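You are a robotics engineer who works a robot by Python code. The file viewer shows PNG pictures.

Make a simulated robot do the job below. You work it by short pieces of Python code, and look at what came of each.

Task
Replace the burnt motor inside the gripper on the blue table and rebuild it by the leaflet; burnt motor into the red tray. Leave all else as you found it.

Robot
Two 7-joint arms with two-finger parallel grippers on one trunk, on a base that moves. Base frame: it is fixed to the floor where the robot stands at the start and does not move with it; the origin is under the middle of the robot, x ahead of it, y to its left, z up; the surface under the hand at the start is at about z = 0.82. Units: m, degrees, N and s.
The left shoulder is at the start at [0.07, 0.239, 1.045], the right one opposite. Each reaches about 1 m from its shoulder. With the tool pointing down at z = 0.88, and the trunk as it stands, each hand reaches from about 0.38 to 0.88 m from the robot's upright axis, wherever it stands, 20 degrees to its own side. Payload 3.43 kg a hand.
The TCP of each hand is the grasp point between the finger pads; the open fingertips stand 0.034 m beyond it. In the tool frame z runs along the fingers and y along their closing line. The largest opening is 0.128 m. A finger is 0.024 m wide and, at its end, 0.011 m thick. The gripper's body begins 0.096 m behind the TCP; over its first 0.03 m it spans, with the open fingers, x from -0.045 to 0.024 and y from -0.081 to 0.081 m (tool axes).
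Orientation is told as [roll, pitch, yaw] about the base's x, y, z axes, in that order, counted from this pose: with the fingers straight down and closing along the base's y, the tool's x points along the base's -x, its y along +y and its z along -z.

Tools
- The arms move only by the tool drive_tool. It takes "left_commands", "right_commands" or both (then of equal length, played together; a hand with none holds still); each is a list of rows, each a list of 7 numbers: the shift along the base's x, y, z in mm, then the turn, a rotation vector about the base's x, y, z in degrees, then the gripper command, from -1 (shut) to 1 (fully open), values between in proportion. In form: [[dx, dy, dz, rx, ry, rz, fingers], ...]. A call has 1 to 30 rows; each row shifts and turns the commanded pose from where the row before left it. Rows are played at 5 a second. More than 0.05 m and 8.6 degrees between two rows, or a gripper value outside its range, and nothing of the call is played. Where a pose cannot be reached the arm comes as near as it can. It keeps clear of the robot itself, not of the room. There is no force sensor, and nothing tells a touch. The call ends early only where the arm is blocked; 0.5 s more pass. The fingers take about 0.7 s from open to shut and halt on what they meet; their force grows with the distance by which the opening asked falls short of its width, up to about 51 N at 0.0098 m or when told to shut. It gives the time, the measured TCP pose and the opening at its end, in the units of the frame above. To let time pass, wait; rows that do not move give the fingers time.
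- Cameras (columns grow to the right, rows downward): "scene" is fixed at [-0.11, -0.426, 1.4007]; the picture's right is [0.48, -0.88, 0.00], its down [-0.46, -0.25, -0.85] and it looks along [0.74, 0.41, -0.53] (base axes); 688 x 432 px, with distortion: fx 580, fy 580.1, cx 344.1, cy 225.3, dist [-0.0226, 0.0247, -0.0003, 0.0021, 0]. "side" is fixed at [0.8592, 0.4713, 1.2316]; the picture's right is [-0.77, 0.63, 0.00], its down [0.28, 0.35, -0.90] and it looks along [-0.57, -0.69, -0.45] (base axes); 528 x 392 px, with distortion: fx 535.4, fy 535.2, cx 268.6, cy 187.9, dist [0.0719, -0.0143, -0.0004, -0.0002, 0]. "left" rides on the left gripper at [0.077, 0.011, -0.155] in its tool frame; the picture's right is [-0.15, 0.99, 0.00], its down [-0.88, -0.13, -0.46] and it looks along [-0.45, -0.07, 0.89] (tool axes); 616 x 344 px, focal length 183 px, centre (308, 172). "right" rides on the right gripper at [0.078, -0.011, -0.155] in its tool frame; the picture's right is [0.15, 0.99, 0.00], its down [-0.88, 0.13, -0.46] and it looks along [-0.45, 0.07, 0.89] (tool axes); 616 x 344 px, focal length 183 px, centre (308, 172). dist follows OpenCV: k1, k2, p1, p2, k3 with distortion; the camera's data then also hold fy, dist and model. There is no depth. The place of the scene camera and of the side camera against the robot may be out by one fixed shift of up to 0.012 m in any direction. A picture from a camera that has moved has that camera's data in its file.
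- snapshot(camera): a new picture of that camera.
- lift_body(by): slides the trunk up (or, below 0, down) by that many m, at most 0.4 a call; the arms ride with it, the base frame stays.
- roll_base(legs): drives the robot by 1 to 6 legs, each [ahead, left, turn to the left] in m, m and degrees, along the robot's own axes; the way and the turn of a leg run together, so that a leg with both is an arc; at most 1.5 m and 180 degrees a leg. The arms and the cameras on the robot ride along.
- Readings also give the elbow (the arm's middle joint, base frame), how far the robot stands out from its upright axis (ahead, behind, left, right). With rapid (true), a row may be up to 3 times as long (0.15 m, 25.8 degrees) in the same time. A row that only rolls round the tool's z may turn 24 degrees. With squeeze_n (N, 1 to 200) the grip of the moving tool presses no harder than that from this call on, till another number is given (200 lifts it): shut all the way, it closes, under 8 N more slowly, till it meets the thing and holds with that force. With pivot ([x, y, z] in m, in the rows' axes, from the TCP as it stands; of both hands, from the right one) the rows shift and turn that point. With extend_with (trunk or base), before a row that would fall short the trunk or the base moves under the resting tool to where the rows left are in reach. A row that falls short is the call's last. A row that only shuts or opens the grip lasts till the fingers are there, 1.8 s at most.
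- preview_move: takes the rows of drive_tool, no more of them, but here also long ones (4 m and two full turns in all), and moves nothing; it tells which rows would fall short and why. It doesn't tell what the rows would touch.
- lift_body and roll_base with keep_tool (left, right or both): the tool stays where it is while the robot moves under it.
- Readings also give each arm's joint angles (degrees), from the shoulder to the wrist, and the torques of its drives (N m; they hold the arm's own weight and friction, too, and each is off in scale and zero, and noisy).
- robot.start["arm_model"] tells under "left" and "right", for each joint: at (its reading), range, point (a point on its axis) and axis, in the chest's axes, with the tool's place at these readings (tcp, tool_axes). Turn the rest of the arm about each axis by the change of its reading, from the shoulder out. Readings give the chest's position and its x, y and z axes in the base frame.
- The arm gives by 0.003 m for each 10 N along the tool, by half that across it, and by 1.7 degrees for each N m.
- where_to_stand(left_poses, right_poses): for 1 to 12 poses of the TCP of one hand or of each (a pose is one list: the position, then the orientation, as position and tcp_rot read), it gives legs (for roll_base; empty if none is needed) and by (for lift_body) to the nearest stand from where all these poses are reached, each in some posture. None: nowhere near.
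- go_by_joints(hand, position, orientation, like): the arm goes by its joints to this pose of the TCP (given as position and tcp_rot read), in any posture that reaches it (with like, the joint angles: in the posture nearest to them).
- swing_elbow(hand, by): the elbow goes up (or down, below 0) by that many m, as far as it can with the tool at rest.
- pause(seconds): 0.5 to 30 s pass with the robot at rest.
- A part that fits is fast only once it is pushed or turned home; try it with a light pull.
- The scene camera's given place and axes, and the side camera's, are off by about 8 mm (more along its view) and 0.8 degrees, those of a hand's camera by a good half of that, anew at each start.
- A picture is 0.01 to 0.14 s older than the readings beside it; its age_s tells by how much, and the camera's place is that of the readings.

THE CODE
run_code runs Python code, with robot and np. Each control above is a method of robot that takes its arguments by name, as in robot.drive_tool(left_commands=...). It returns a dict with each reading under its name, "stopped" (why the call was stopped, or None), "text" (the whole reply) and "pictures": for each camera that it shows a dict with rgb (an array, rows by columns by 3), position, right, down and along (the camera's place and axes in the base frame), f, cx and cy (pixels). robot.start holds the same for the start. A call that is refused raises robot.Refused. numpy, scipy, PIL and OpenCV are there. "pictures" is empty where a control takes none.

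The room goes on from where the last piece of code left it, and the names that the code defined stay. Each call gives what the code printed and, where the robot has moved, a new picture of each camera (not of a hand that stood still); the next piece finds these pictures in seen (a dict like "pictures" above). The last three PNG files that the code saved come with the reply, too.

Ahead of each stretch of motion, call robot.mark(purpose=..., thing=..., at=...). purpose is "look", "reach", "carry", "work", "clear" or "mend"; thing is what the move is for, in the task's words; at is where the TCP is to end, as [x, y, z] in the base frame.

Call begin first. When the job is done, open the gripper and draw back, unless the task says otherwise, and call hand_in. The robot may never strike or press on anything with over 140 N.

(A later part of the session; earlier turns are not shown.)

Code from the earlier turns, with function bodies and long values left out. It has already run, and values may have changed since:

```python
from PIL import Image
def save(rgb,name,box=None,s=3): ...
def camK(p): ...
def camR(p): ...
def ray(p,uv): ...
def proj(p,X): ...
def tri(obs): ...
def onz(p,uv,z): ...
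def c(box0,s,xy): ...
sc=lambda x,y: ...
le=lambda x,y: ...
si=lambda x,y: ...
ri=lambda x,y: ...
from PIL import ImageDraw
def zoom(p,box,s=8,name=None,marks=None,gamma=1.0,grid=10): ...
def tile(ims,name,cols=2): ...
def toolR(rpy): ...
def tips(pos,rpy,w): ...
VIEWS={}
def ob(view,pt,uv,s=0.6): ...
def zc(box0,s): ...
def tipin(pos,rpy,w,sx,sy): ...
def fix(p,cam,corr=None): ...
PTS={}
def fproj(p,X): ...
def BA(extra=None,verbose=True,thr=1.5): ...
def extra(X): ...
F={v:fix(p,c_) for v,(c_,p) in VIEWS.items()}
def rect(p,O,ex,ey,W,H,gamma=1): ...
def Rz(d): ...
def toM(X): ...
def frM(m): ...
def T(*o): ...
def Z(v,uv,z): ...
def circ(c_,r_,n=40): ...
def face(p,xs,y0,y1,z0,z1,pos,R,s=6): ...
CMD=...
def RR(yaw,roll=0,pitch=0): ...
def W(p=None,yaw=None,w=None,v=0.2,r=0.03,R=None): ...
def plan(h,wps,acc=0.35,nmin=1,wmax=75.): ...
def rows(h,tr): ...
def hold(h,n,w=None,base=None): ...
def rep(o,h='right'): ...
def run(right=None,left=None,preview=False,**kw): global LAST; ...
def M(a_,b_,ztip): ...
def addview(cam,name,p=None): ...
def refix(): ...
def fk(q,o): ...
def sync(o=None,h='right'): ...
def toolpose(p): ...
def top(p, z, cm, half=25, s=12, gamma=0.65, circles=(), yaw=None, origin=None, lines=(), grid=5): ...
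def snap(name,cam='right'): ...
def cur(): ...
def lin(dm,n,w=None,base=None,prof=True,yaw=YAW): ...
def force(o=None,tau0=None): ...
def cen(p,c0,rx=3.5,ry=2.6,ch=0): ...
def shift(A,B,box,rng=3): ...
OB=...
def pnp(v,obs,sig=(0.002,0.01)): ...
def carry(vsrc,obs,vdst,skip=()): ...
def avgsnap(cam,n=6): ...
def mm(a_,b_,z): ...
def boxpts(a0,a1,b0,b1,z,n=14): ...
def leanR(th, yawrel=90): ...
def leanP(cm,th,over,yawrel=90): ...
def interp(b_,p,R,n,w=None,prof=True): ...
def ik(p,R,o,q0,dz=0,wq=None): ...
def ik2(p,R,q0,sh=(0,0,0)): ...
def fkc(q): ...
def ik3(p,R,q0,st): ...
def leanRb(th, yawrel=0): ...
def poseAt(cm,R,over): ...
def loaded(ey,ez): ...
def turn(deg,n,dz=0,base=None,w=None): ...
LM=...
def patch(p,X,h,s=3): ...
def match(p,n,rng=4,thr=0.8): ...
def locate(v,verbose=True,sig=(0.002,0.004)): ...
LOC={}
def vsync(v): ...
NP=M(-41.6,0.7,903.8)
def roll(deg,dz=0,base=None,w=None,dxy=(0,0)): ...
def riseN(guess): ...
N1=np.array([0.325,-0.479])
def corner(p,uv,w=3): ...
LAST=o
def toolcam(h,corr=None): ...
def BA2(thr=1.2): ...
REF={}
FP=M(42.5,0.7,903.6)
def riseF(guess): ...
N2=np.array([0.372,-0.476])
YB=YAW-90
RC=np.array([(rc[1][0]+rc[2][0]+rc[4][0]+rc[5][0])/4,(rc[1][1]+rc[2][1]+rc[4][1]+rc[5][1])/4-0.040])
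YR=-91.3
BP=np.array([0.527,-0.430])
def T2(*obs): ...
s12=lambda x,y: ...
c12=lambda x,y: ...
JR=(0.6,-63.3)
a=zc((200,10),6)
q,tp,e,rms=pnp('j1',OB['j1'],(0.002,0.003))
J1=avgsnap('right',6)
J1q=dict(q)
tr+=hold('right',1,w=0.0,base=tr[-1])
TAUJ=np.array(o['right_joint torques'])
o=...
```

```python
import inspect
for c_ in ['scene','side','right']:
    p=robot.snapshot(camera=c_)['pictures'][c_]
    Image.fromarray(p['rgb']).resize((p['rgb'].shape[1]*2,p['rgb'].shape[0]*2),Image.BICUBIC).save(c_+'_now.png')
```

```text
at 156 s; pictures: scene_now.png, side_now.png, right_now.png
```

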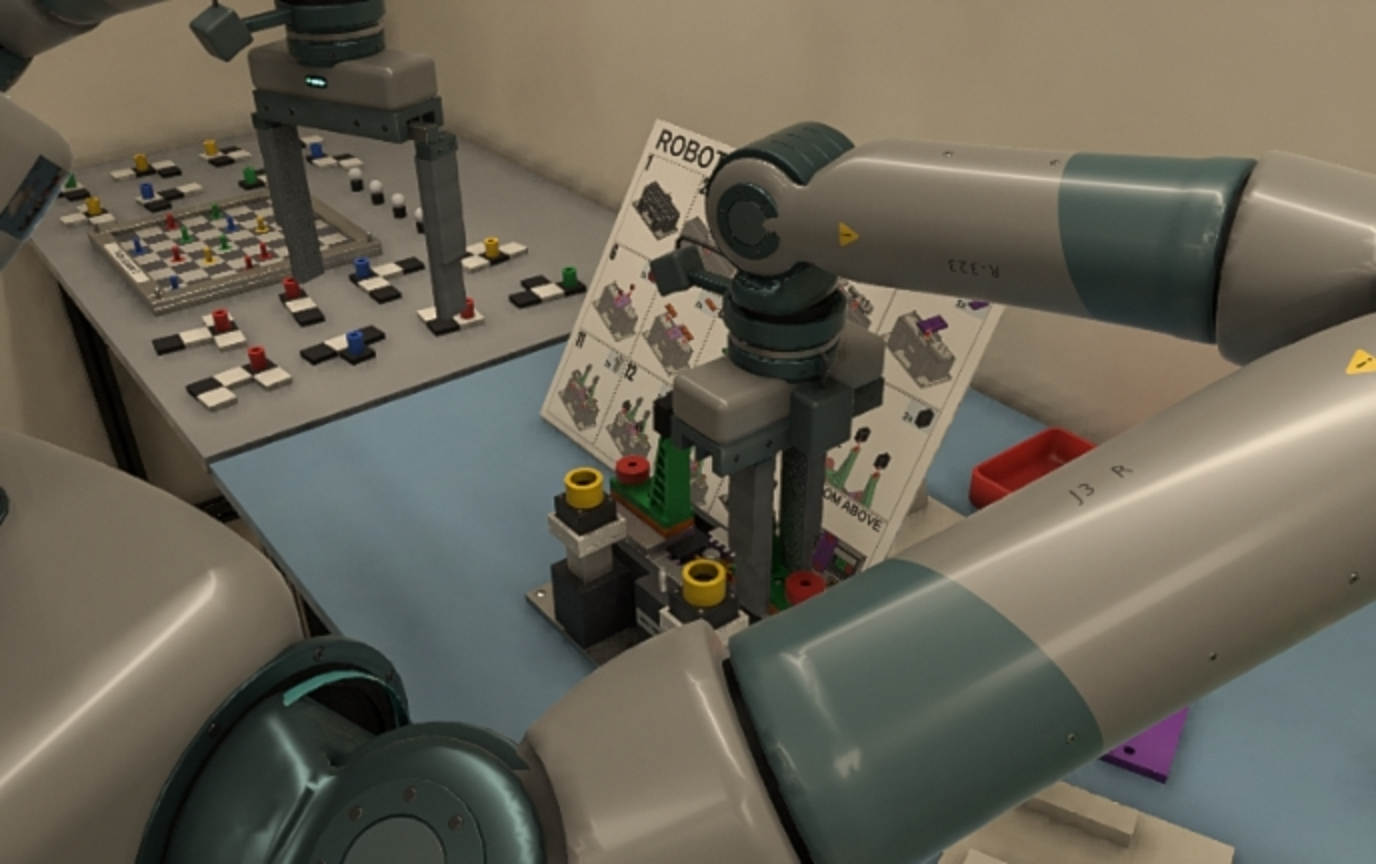

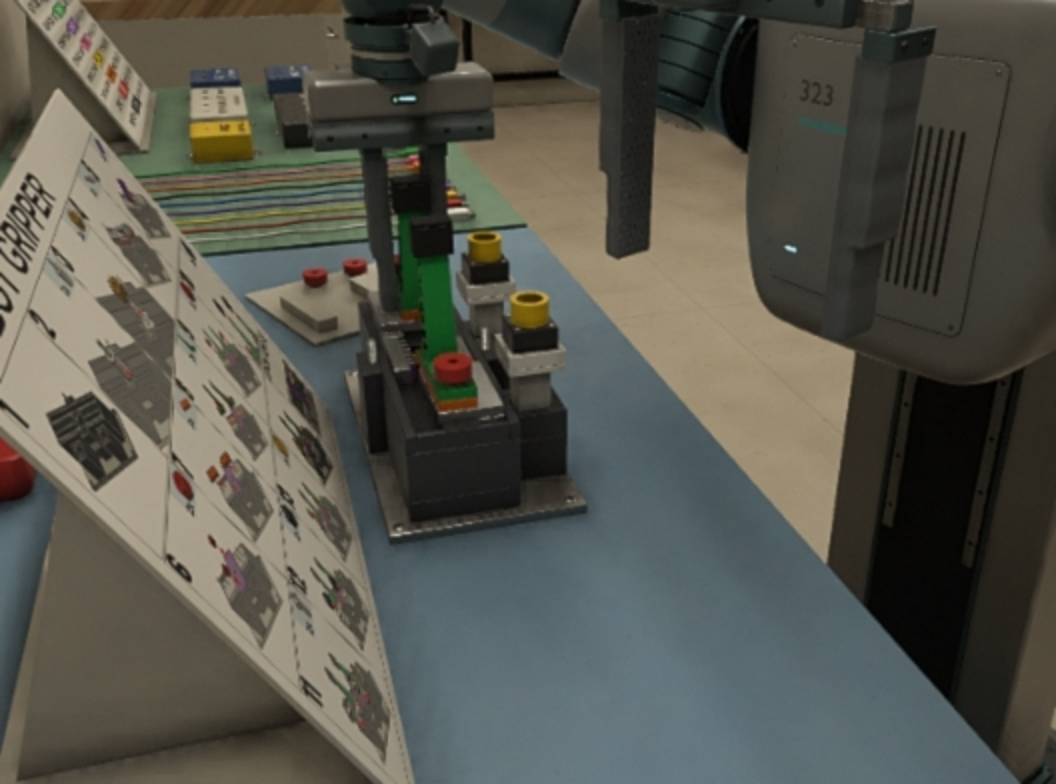

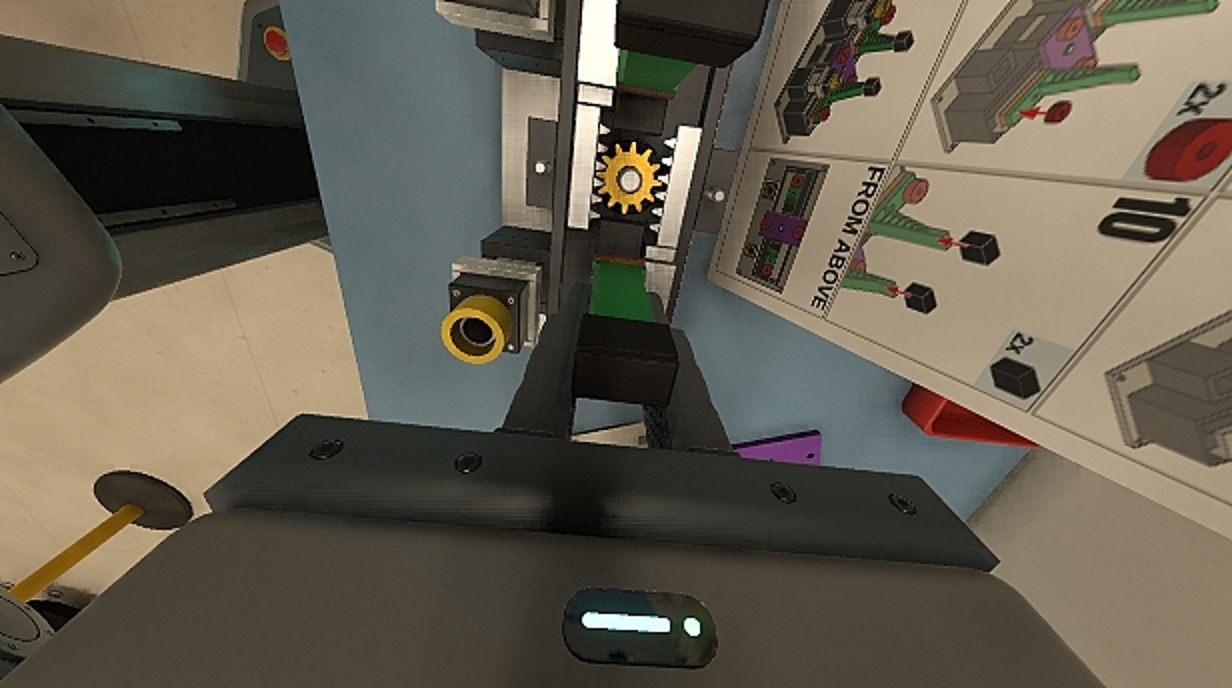

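```python
print('NP',NP,'FP',FP,'RC',RC,'BP',BP,'N1',N1,'N2',N2)
print(list(F.keys()))
print(cur(), LOC['j3'][1], LOC['j3'][2])
vs=[v for v in F if v in ('b5','b6','b7','b4','b3')]
ims=[]
for v in vs:
    im=top(F[v],830,(0,0),half=(110,130),s=3,yaw=0,origin=(0.40,-0.40),grid=20)
    ImageDraw.Draw(im).text((30,30),v,fill=(255,0,0)); ims.append(im)
tile(ims,'t.png',2)
```

```text
NP [ 0.4178 -0.1202  0.9378] FP [ 0.495  -0.1535  0.9376] RC [ 0.3818 -0.4032] BP [ 0.527 -0.43 ] N1 [ 0.325 -0.479] N2 [ 0.372 -0.476]
['scene0', 'right0', 'left0', 'side0', 'r1', 'l1', 'sc1', 'si1', 'r2', 'n1_grip', 'n1_pull', 'n1_pull2', 'n1_turn', 'n1_turn2', 'n1_grip2', 'n1_pull3', 'n1_turn3', 'n1_hook', 'n1_hook2', 'n1_hook3', 'n1_hook4', 'n1_g3', 'r3', 'n1_t4', 'n1_s1311', 'n1_s1641', 'n1_free', 'n1_up', 'm1', 'm2', 'm3', 'm4', 'm5', 'g1', 'f1', 'f2', 'f3', 'f_s660', 'f_s990', 'f_s1320', 'f_s1650', 'm6', 'm7', 'm8', 'b1', 'b2', 'b3', 'b4', 'b5', 'b6', 'b7', 'SD2', 'SC2', 'L2', 'b8', 'j1', 'j2', 'j3']
[  0.6 -63.3 909.6] [ 0.4316 -0.1957  0.943 ] [  -0.2676    0.0221 -113.1723]
at 156 s; pictures: t.png
```

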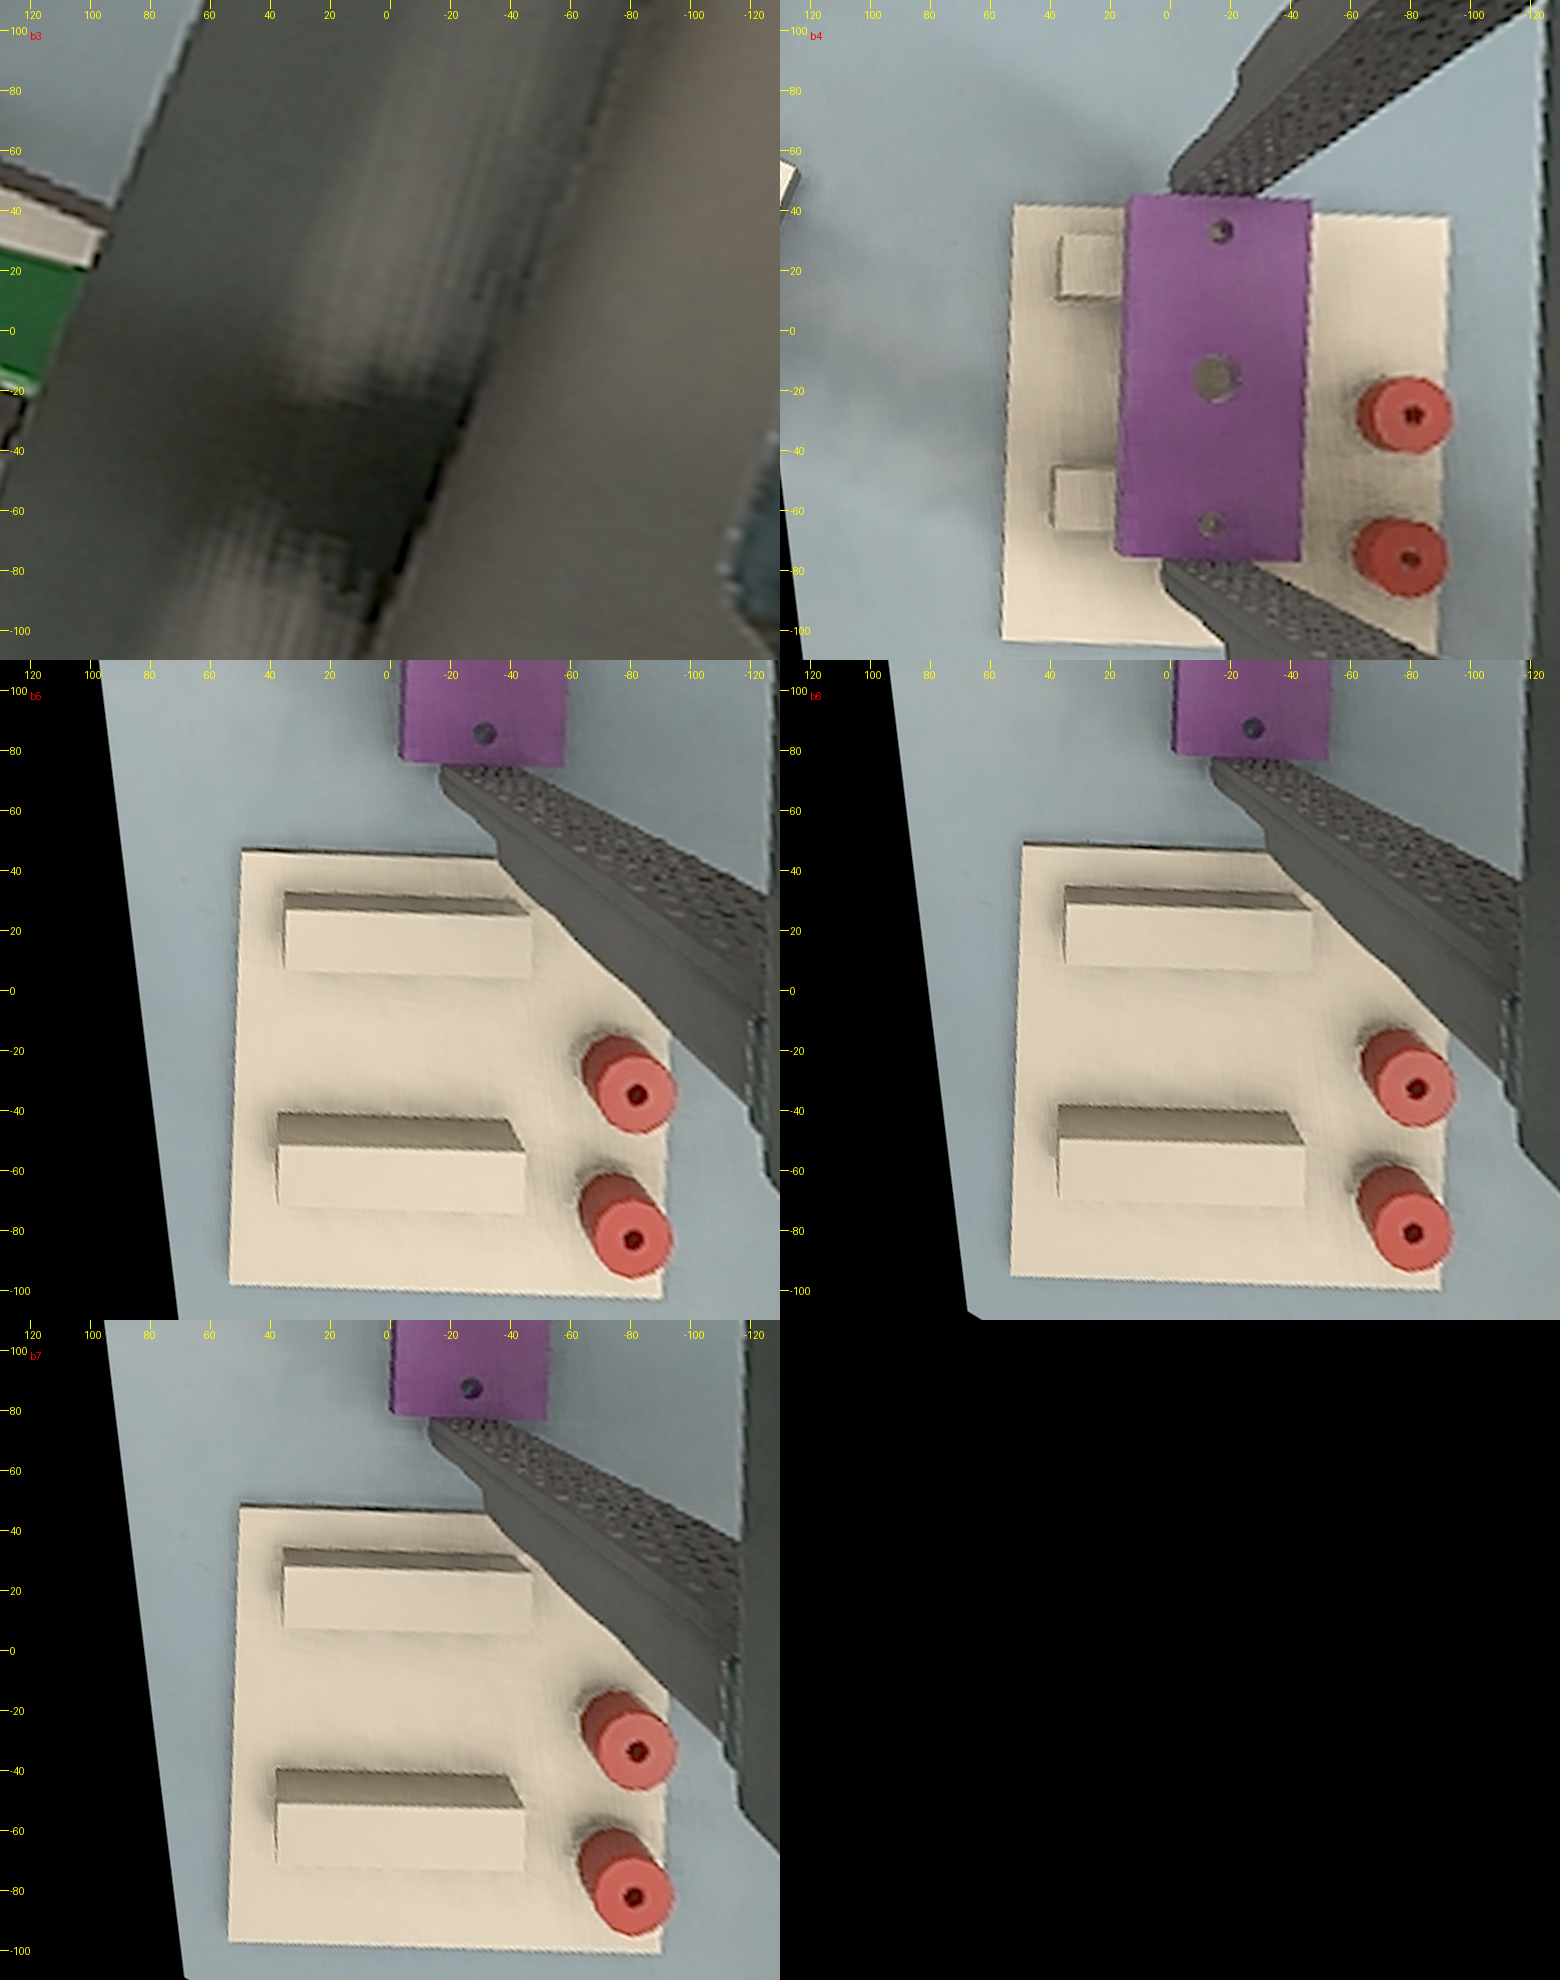

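```python
PR=np.array([0.3425,-0.3955,0.8825])
robot.mark(purpose='carry',thing='right jaw: to the near rail on the mat',at=PR.tolist())
tr=plan('right',[W(M(0.6,-63.3,922),YB,v=0.03,r=0.0),W(M(0.6,-63.3,948),YB,v=0.08,r=0.014),W(M(0,-150,948),YB,v=0.16,r=0.03),
   W([PR[0],PR[1],0.960],YR,v=0.16,r=0.04),W(PR+[0,0,0.016],YR,v=0.08)])
print(len(tr));print(run(tr,preview=True))
for t in tr: print((toM(t['p'])*1000-[0,0,34]).round(1),t['R'].as_euler('xyz',degrees=True)[2].round(1))
```

```text
16
every row is in reach
[  0.6 -63.3 914.3] -113.4
[  0.6 -63.3 920.3] -113.3
[  0.6 -63.3 929.9] -113.3
[  0.6 -65.6 943.6] -113.3
[  0.5 -82.4 948. ] -113.3
[   0.3 -113.8  948. ] -113.3
[  -0.  -145.7  947.1] -113.3
[  -0.4 -177.4  943.4] -108.7
[  -0.8 -209.   938.2] -103.5
[  -1.3 -240.5  932.9] -98.2
[  -1.6 -265.3  923.9] -93.3
[  -1.7 -275.1  913.5] -91.3
[  -1.8 -280.1  901.8] -91.3
[  -1.8 -281.9  887.3] -91.3
[  -1.8 -281.9  871.5] -91.3
[  -1.8 -281.9  864.5] -91.3
at 156 s; pictures: scene, side
```

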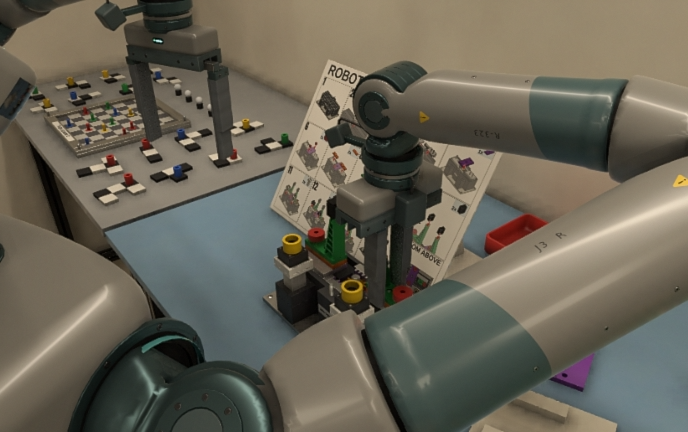

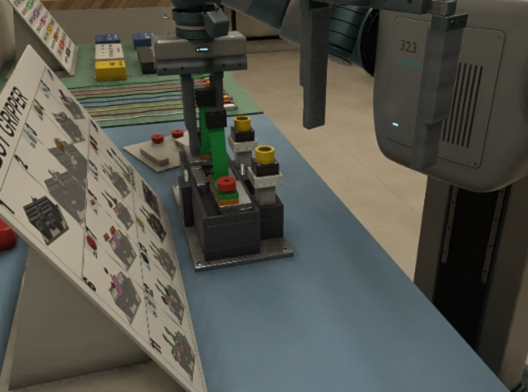

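```python
o=run(tr);p=snap('j4');print(toolpose(VIEWS['j4'][1])[0])
im=top(F['j4'],836,(0,0),half=(110,130),s=4,yaw=0,origin=(0.38,-0.38),grid=10);im.save('t.png')
zoom(F['j4'],(220,30,420,230),5,'z.png',gamma=0.8)
```

```text
t=159.9 stop=None pos=[ 0.3429 -0.3958  0.8986] M=[  -1.4 -282.   898.6] err=[ 0.4 -0.3  0.1] rot=[0.1, 0.1, -91.2] w=0.0255
   q=[122.3, 83.5, -104.0, 141.5, -73.7, 98.2, -29.9] tau=[10.79, -10.13, 8.5, -2.29, 0.09, -0.14, -0.19]
[ 0.3433 -0.3968  0.8993]
at 160 s; pictures: scene, right, side, t.png, z.png
```

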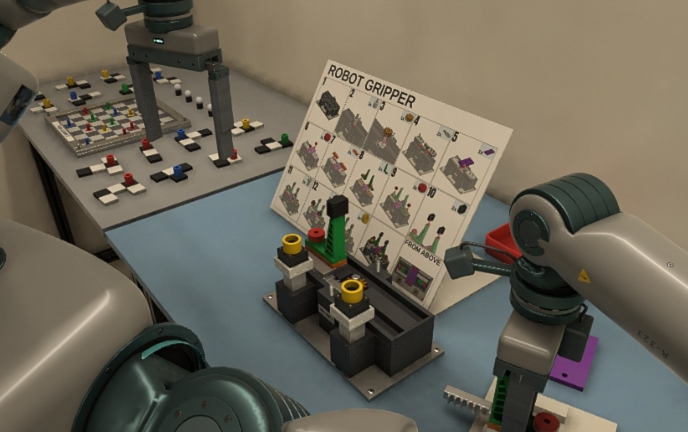

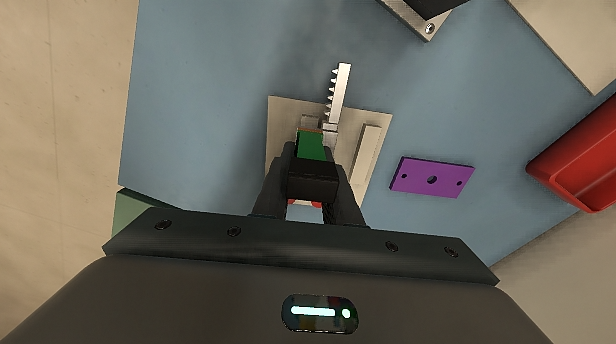

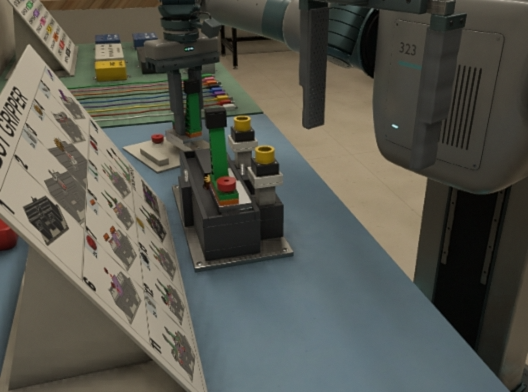

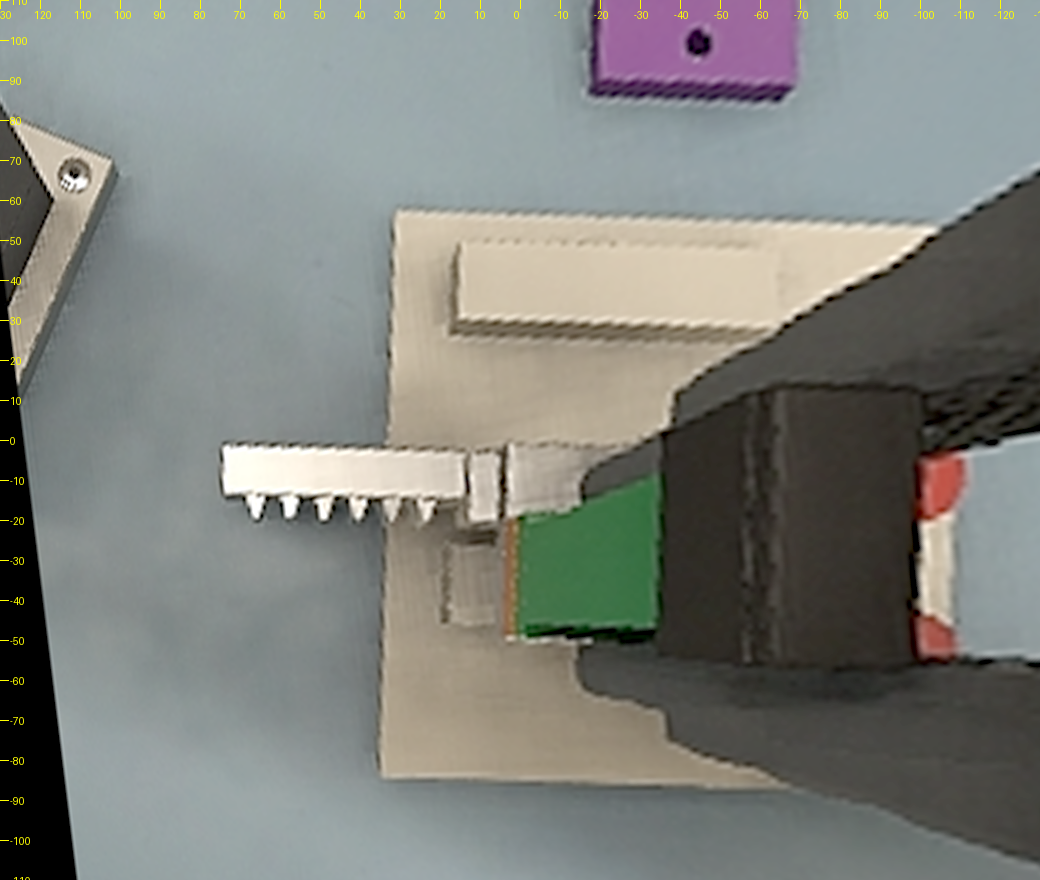

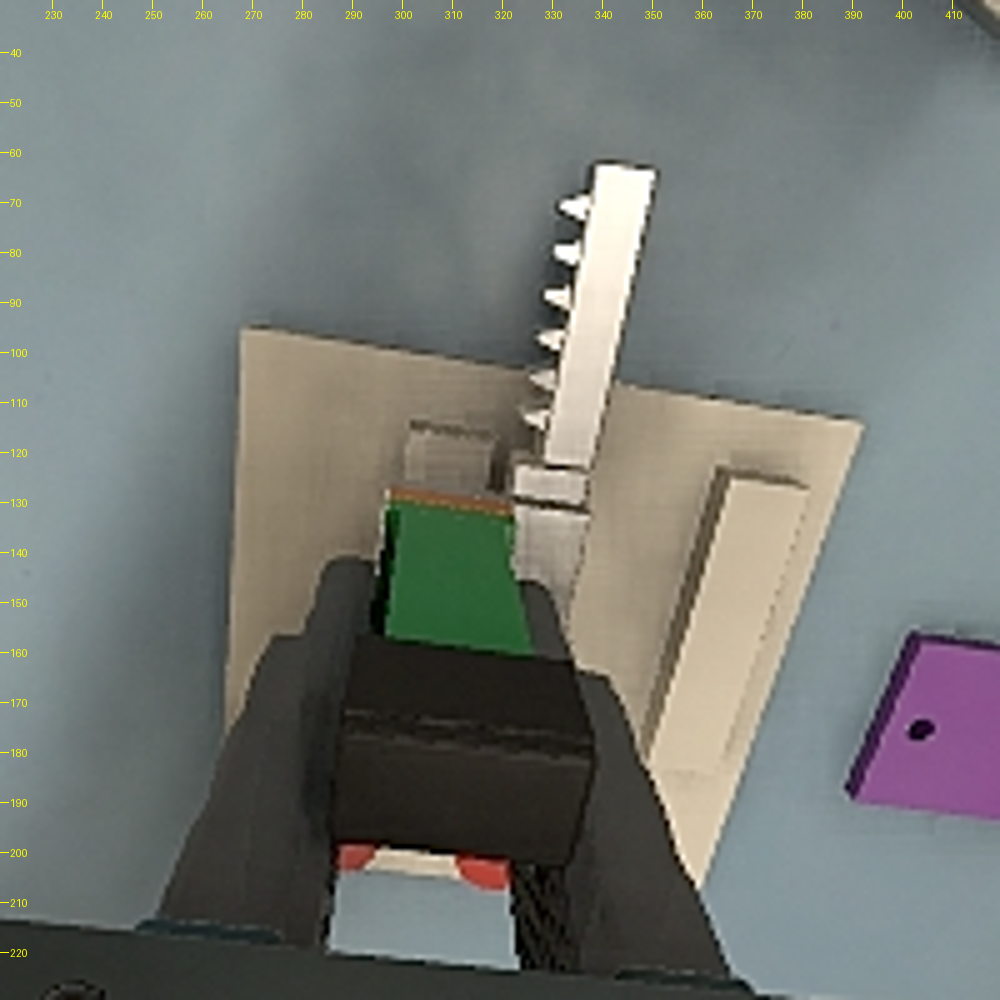

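```python
SC3=avgsnap('scene');SD3=avgsnap('side')
tile([zoom(SC3,(420,340,620,432),6,gamma=0.7),zoom(SC3,(270,230,470,350),6,gamma=0.5)],'t.png',1)
zoom(SD3,(110,70,260,220),7,'z.png',gamma=0.6)
TAUH=np.array(LAST['right_joint torques'])
```

```text
at 160 s; pictures: t.png, z.png
```

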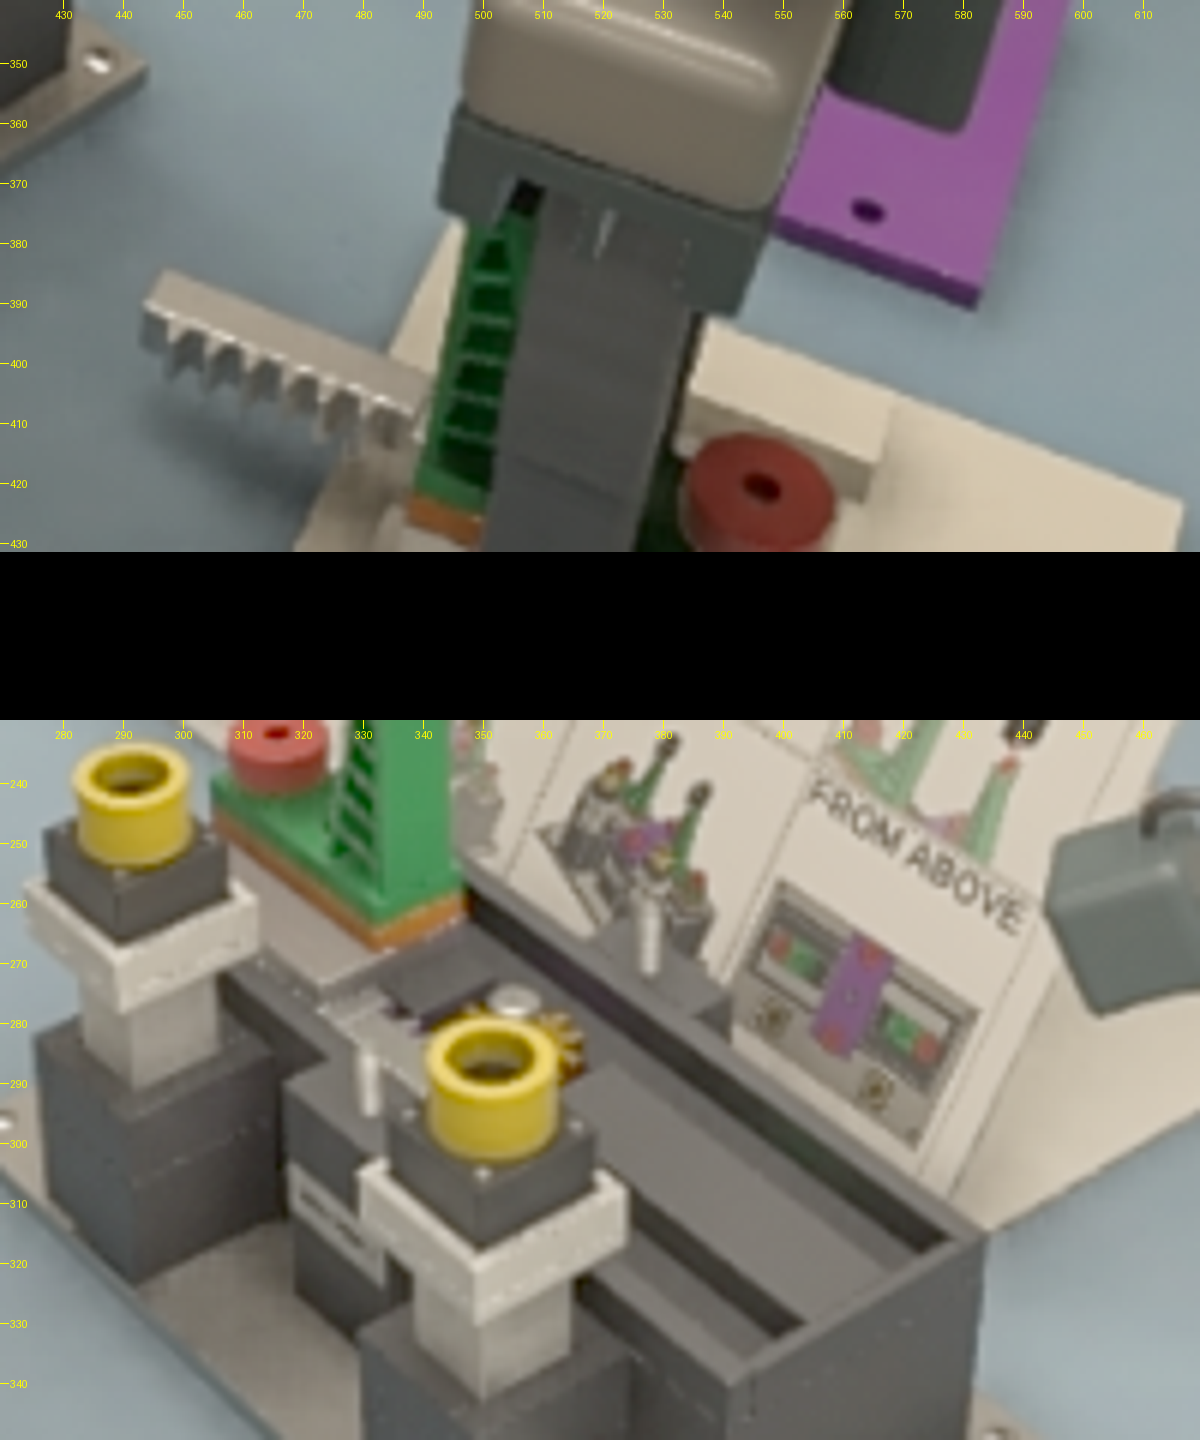

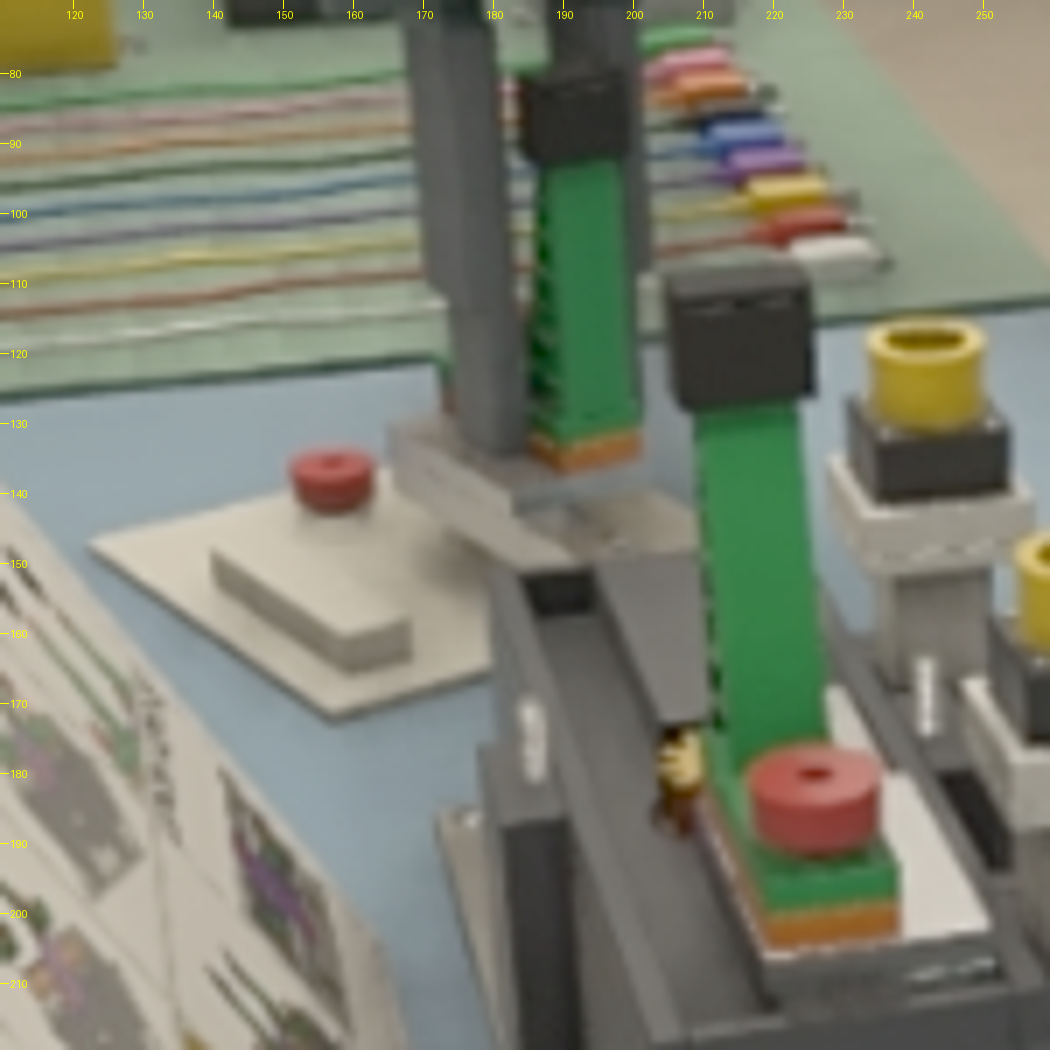

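```python
tr=lin([0.8,0,-16],5,yaw=0)
o=run(tr);p=snap('j5');print(toolpose(VIEWS['j5'][1])[0],force(tau0=TAUH))
print('in hand',shift(F['j4'],F['j5'],(330,58,355,115)), shift(F['j4'],F['j5'],(285,150,340,200)))
im=top(F['j5'],836,(0,0),half=(70,100),s=5,yaw=0,origin=(0.36,-0.38),grid=10);im.save('t.png')
SD4=avgsnap('side');zoom(SD4,(110,70,260,220),7,'z.png',gamma=0.6)
```

```text
t=161.2 stop=None pos=[ 0.3448 -0.3949  0.8832] M=[   0.  -280.5  883.2] err=[1.5 0.6 0.7] rot=[0.1, 0.1, -91.2] w=0.0255
   q=[120.2, 83.8, -105.0, 142.2, -76.2, 96.5, -30.0] tau=[10.71, -8.71, 8.04, -2.21, -0.06, -0.14, -0.26]
[ 0.3438 -0.3945  0.8831] [ 0.6 -0.3 -2. ]
in hand [-0.01  0.01] [0.04 0.07]
at 161 s; pictures: scene, right, side, t.png, z.png
```

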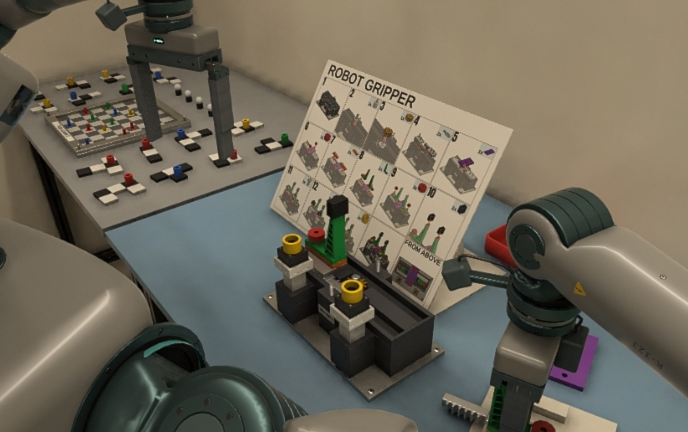

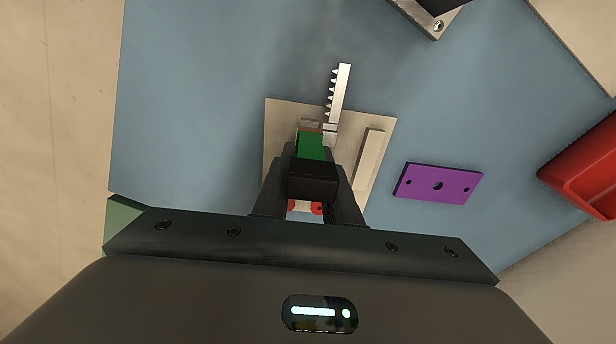

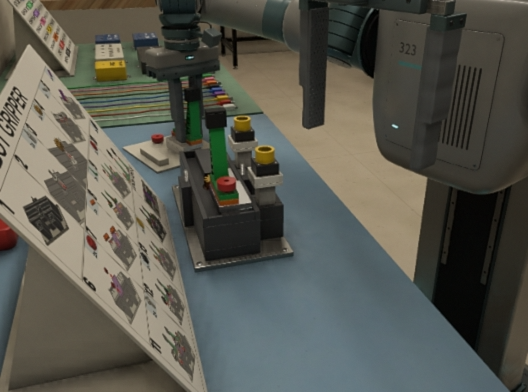

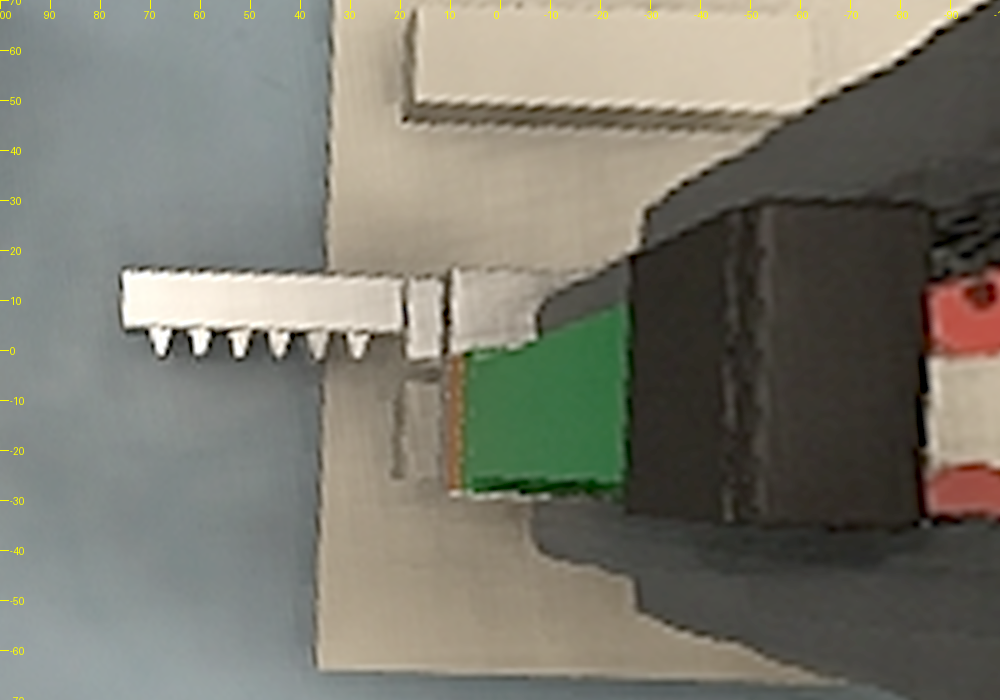

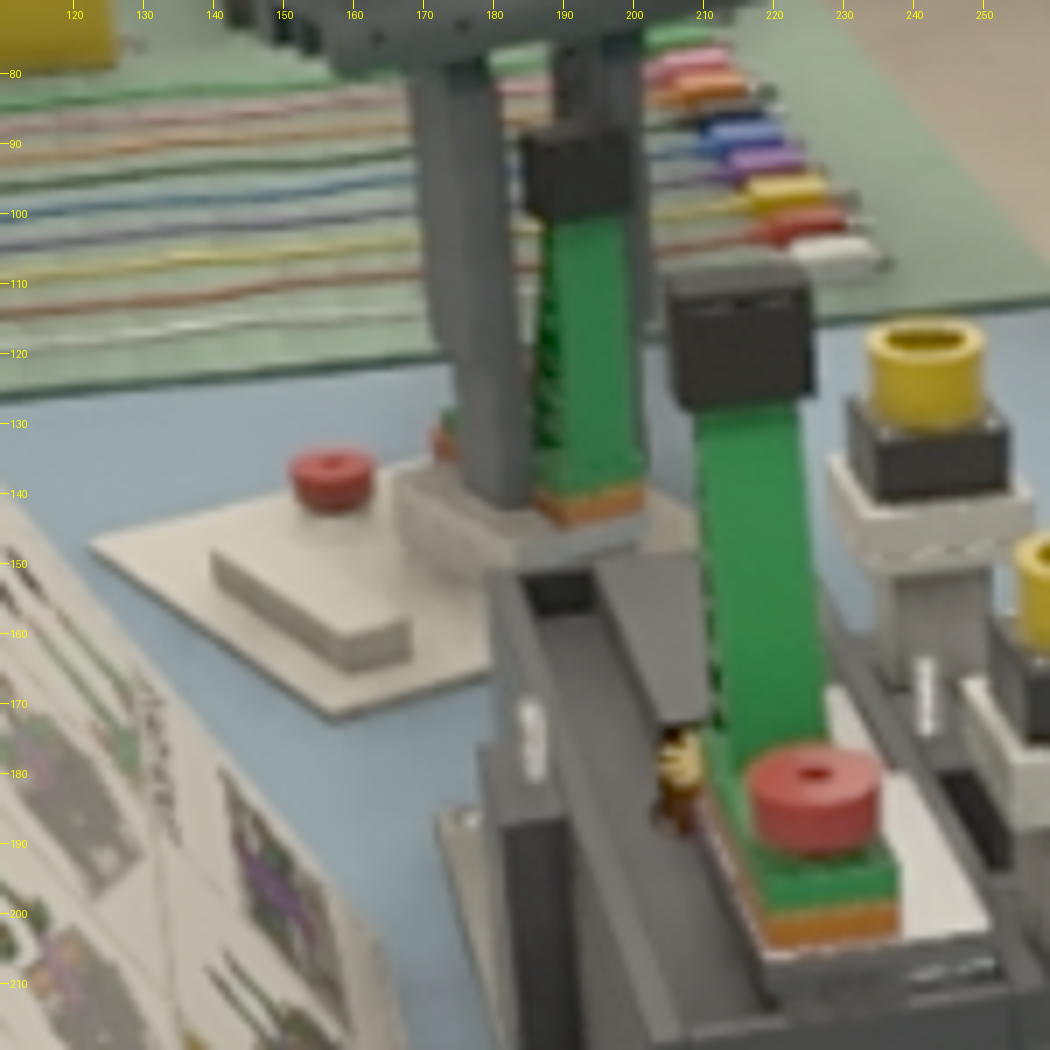

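```python
print(shift(SD3,SD4,(182,78,201,98),rng=10))
T5=np.array(LAST['right_joint torques'])
o=run(lin([0,0,-2],2,yaw=0));p=snap('j6');print(toolpose(VIEWS['j6'][1])[0],force(tau0=T5))
SD5=avgsnap('side');print('side',shift(SD4,SD5,(182,86,201,104)),shift(SD4,SD5,(170,128,203,150)),'hand',shift(SD4,SD5,(150,45,220,78)))
print('in hand',shift(F['j5'],F['j6'],(330,58,355,115)), shift(F['j5'],F['j6'],(285,150,340,200)))
```

```text
[0.66 8.32]
t=162.0 stop=None pos=[ 0.3437 -0.3938  0.8828] M=[  -1.4 -279.9  882.8] err=[0.4 1.7 2.3] rot=[0.2, 0.0, -91.2] w=0.0255
   q=[120.0, 84.0, -105.0, 142.4, -76.5, 96.4, -29.9] tau=[10.36, -8.49, 7.5, -1.63, 0.17, -0.05, -0.21]
[ 0.3435 -0.3946  0.8827] [-1.1 -0.2 -1.1]
side [0.02 0.7 ] [0.07 0.9 ] hand [0.17 0.63]
in hand [0.   0.02] [-0.03 -0.02]
at 162 s; pictures: scene, side
```

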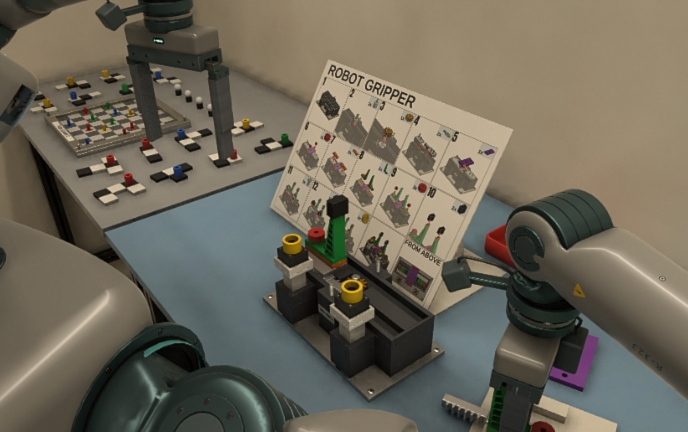

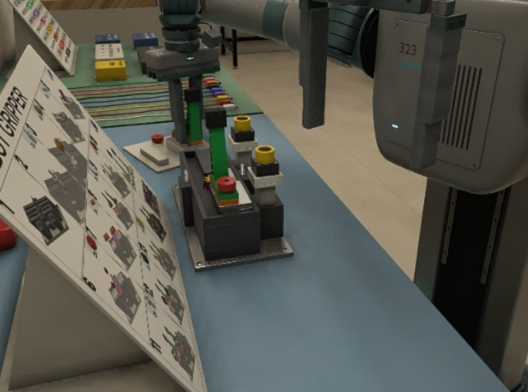

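```python
robot.mark(purpose='clear',thing='right jaw on the near rail',at=[0.3435,-0.395,1.01])
o=run(hold('right',1,0.024)+hold('right',2,0.038));p=snap('j7');print(toolpose(VIEWS['j7'][1])[0])
SD6=avgsnap('side');print('side',shift(SD5,SD6,(184,86,199,104)),shift(SD5,SD6,(186,128,203,150)),'hand',shift(SD5,SD6,(150,45,220,70)))
print('in hand',shift(F['j6'],F['j7'],(330,58,355,115)), shift(F['j6'],F['j7'],(292,155,332,195)),'mat',shift(F['j6'],F['j7'],(360,110,400,150)))
tile([zoom(F['j6'],(250,50,410,220),4,gamma=0.7),zoom(F['j7'],(250,50,410,220),4,gamma=0.7)],'t.png',2)
```

```text
t=163.0 stop=None pos=[ 0.3451 -0.3948  0.8815] M=[   0.3 -280.2  881.5] err=[1.8 0.7 1. ] rot=[0.1, 0.1, -91.2] w=0.0377
   q=[119.8, 83.9, -105.0, 142.3, -76.6, 96.2, -30.0] tau=[10.22, -8.44, 7.81, -2.08, 0.02, -0.06, -0.24]
[ 0.3446 -0.395   0.8814]
side [0.62 0.1 ] [ 0.24 -0.09] hand [-0.03  0.61]
in hand [-0.23  0.04] [-0.52  0.32] mat [0.31 0.46]
at 163 s; pictures: scene, right, side, t.png
```

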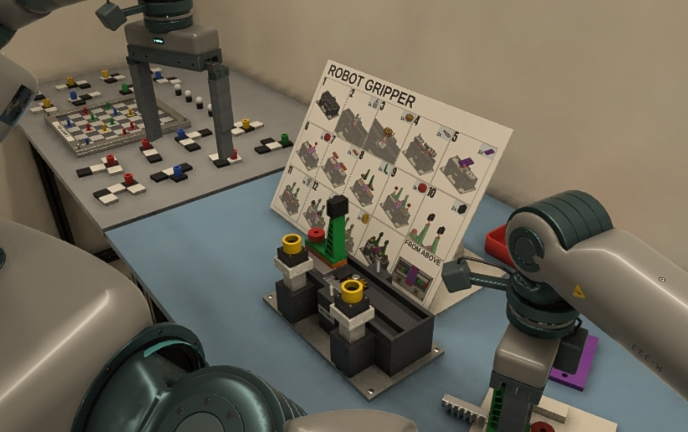

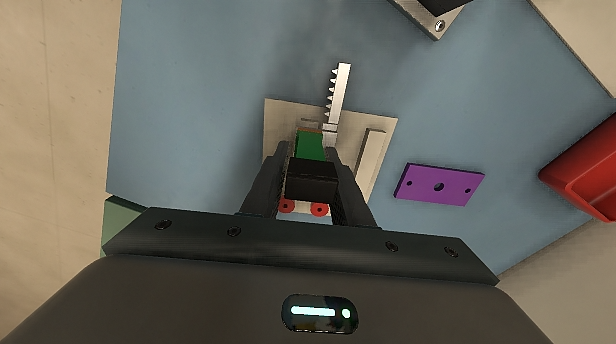

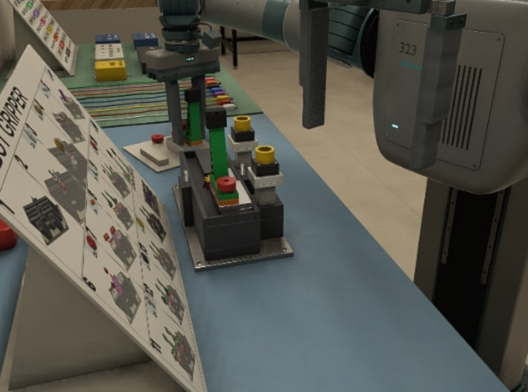

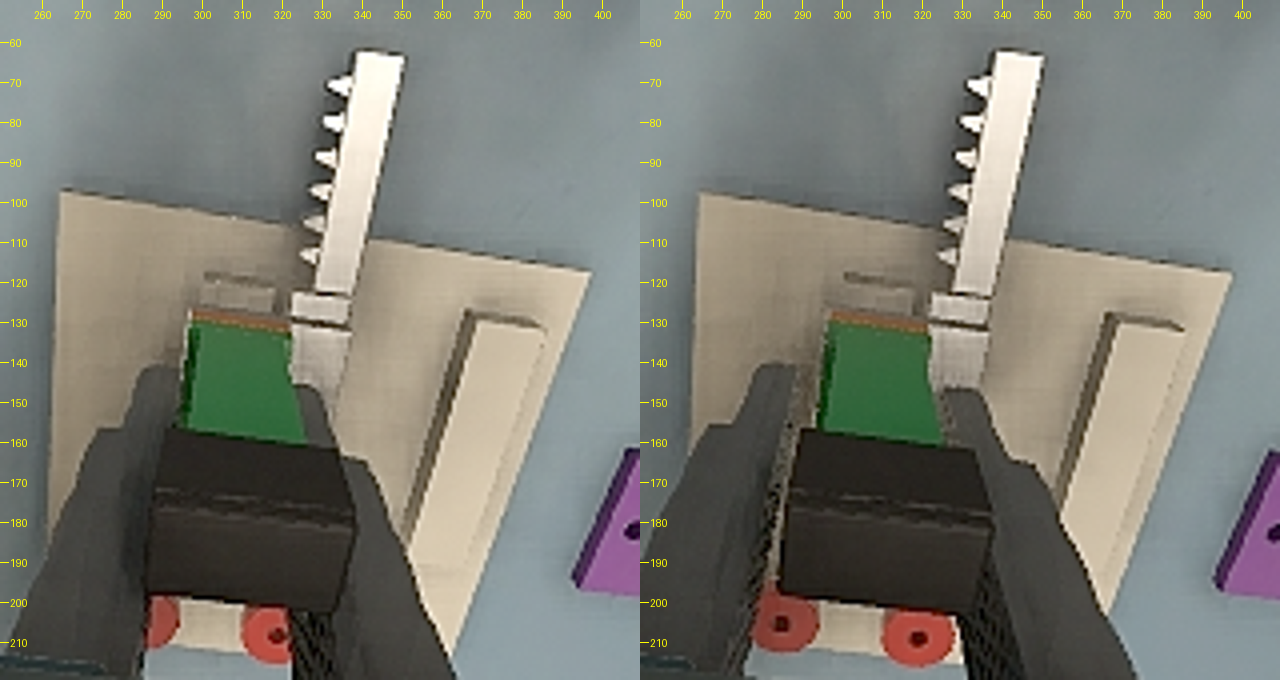

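```python
PR0=np.array([0.3440,-0.3948,0.8815]); RJ_REST=dict(CMD['right'])
p0=CMD['right']['p']
tr=plan('right',[W([p0[0],p0[1],1.045],YR,0.044,v=0.2,r=0.04),W(M(0.6,-20,1030),YB,0.044,v=0.25,r=0.03),W(M(0.6,64.7,1030),YB,0.040,v=0.2,r=0.028),W(M(0.6,64.7,926),YB,0.038,v=0.15)])
print(len(tr));print(run(tr,preview=True))
for t in tr: print((toM(t['p'])*1000-[0,0,34]).round(1),t['R'].as_euler('xyz',degrees=True)[2].round(1),round(t['w'],4))
```

```text
18
every row is in reach
[  -1.1 -281.6  853.3] -91.3 0.0382
[  -1.1 -281.6  873.5] -91.3 0.039
[  -1.1 -281.6  907.2] -91.3 0.0402
[  -1.1 -281.6  946.4] -91.3 0.0416
[  -1.1 -280.3  984.4] -91.3 0.0431
[  -1.  -262.9 1008.4] -92.5 0.044
[  -0.7 -218.8 1015.6] -96.6 0.044
[  -0.4 -169.9 1019.1] -100.7 0.044
[  -0.1 -120.9 1022.7] -104.8 0.044
[   0.3  -72.  1026.2] -108.9 0.044
[   0.5  -25.3 1029.2] -112.9 0.044
[   0.6   14.1 1030. ] -113.3 0.0424
[   0.6   50.3 1027.7] -113.3 0.0406
[   0.6   63.9 1010.8] -113.3 0.0396
[  0.6  64.7 982.2] -113.3 0.0391
[  0.6  64.7 953. ] -113.3 0.0385
[  0.6  64.7 932.8] -113.3 0.0381
[  0.6  64.7 926. ] -113.3 0.038
at 163 s; pictures: scene, side
```

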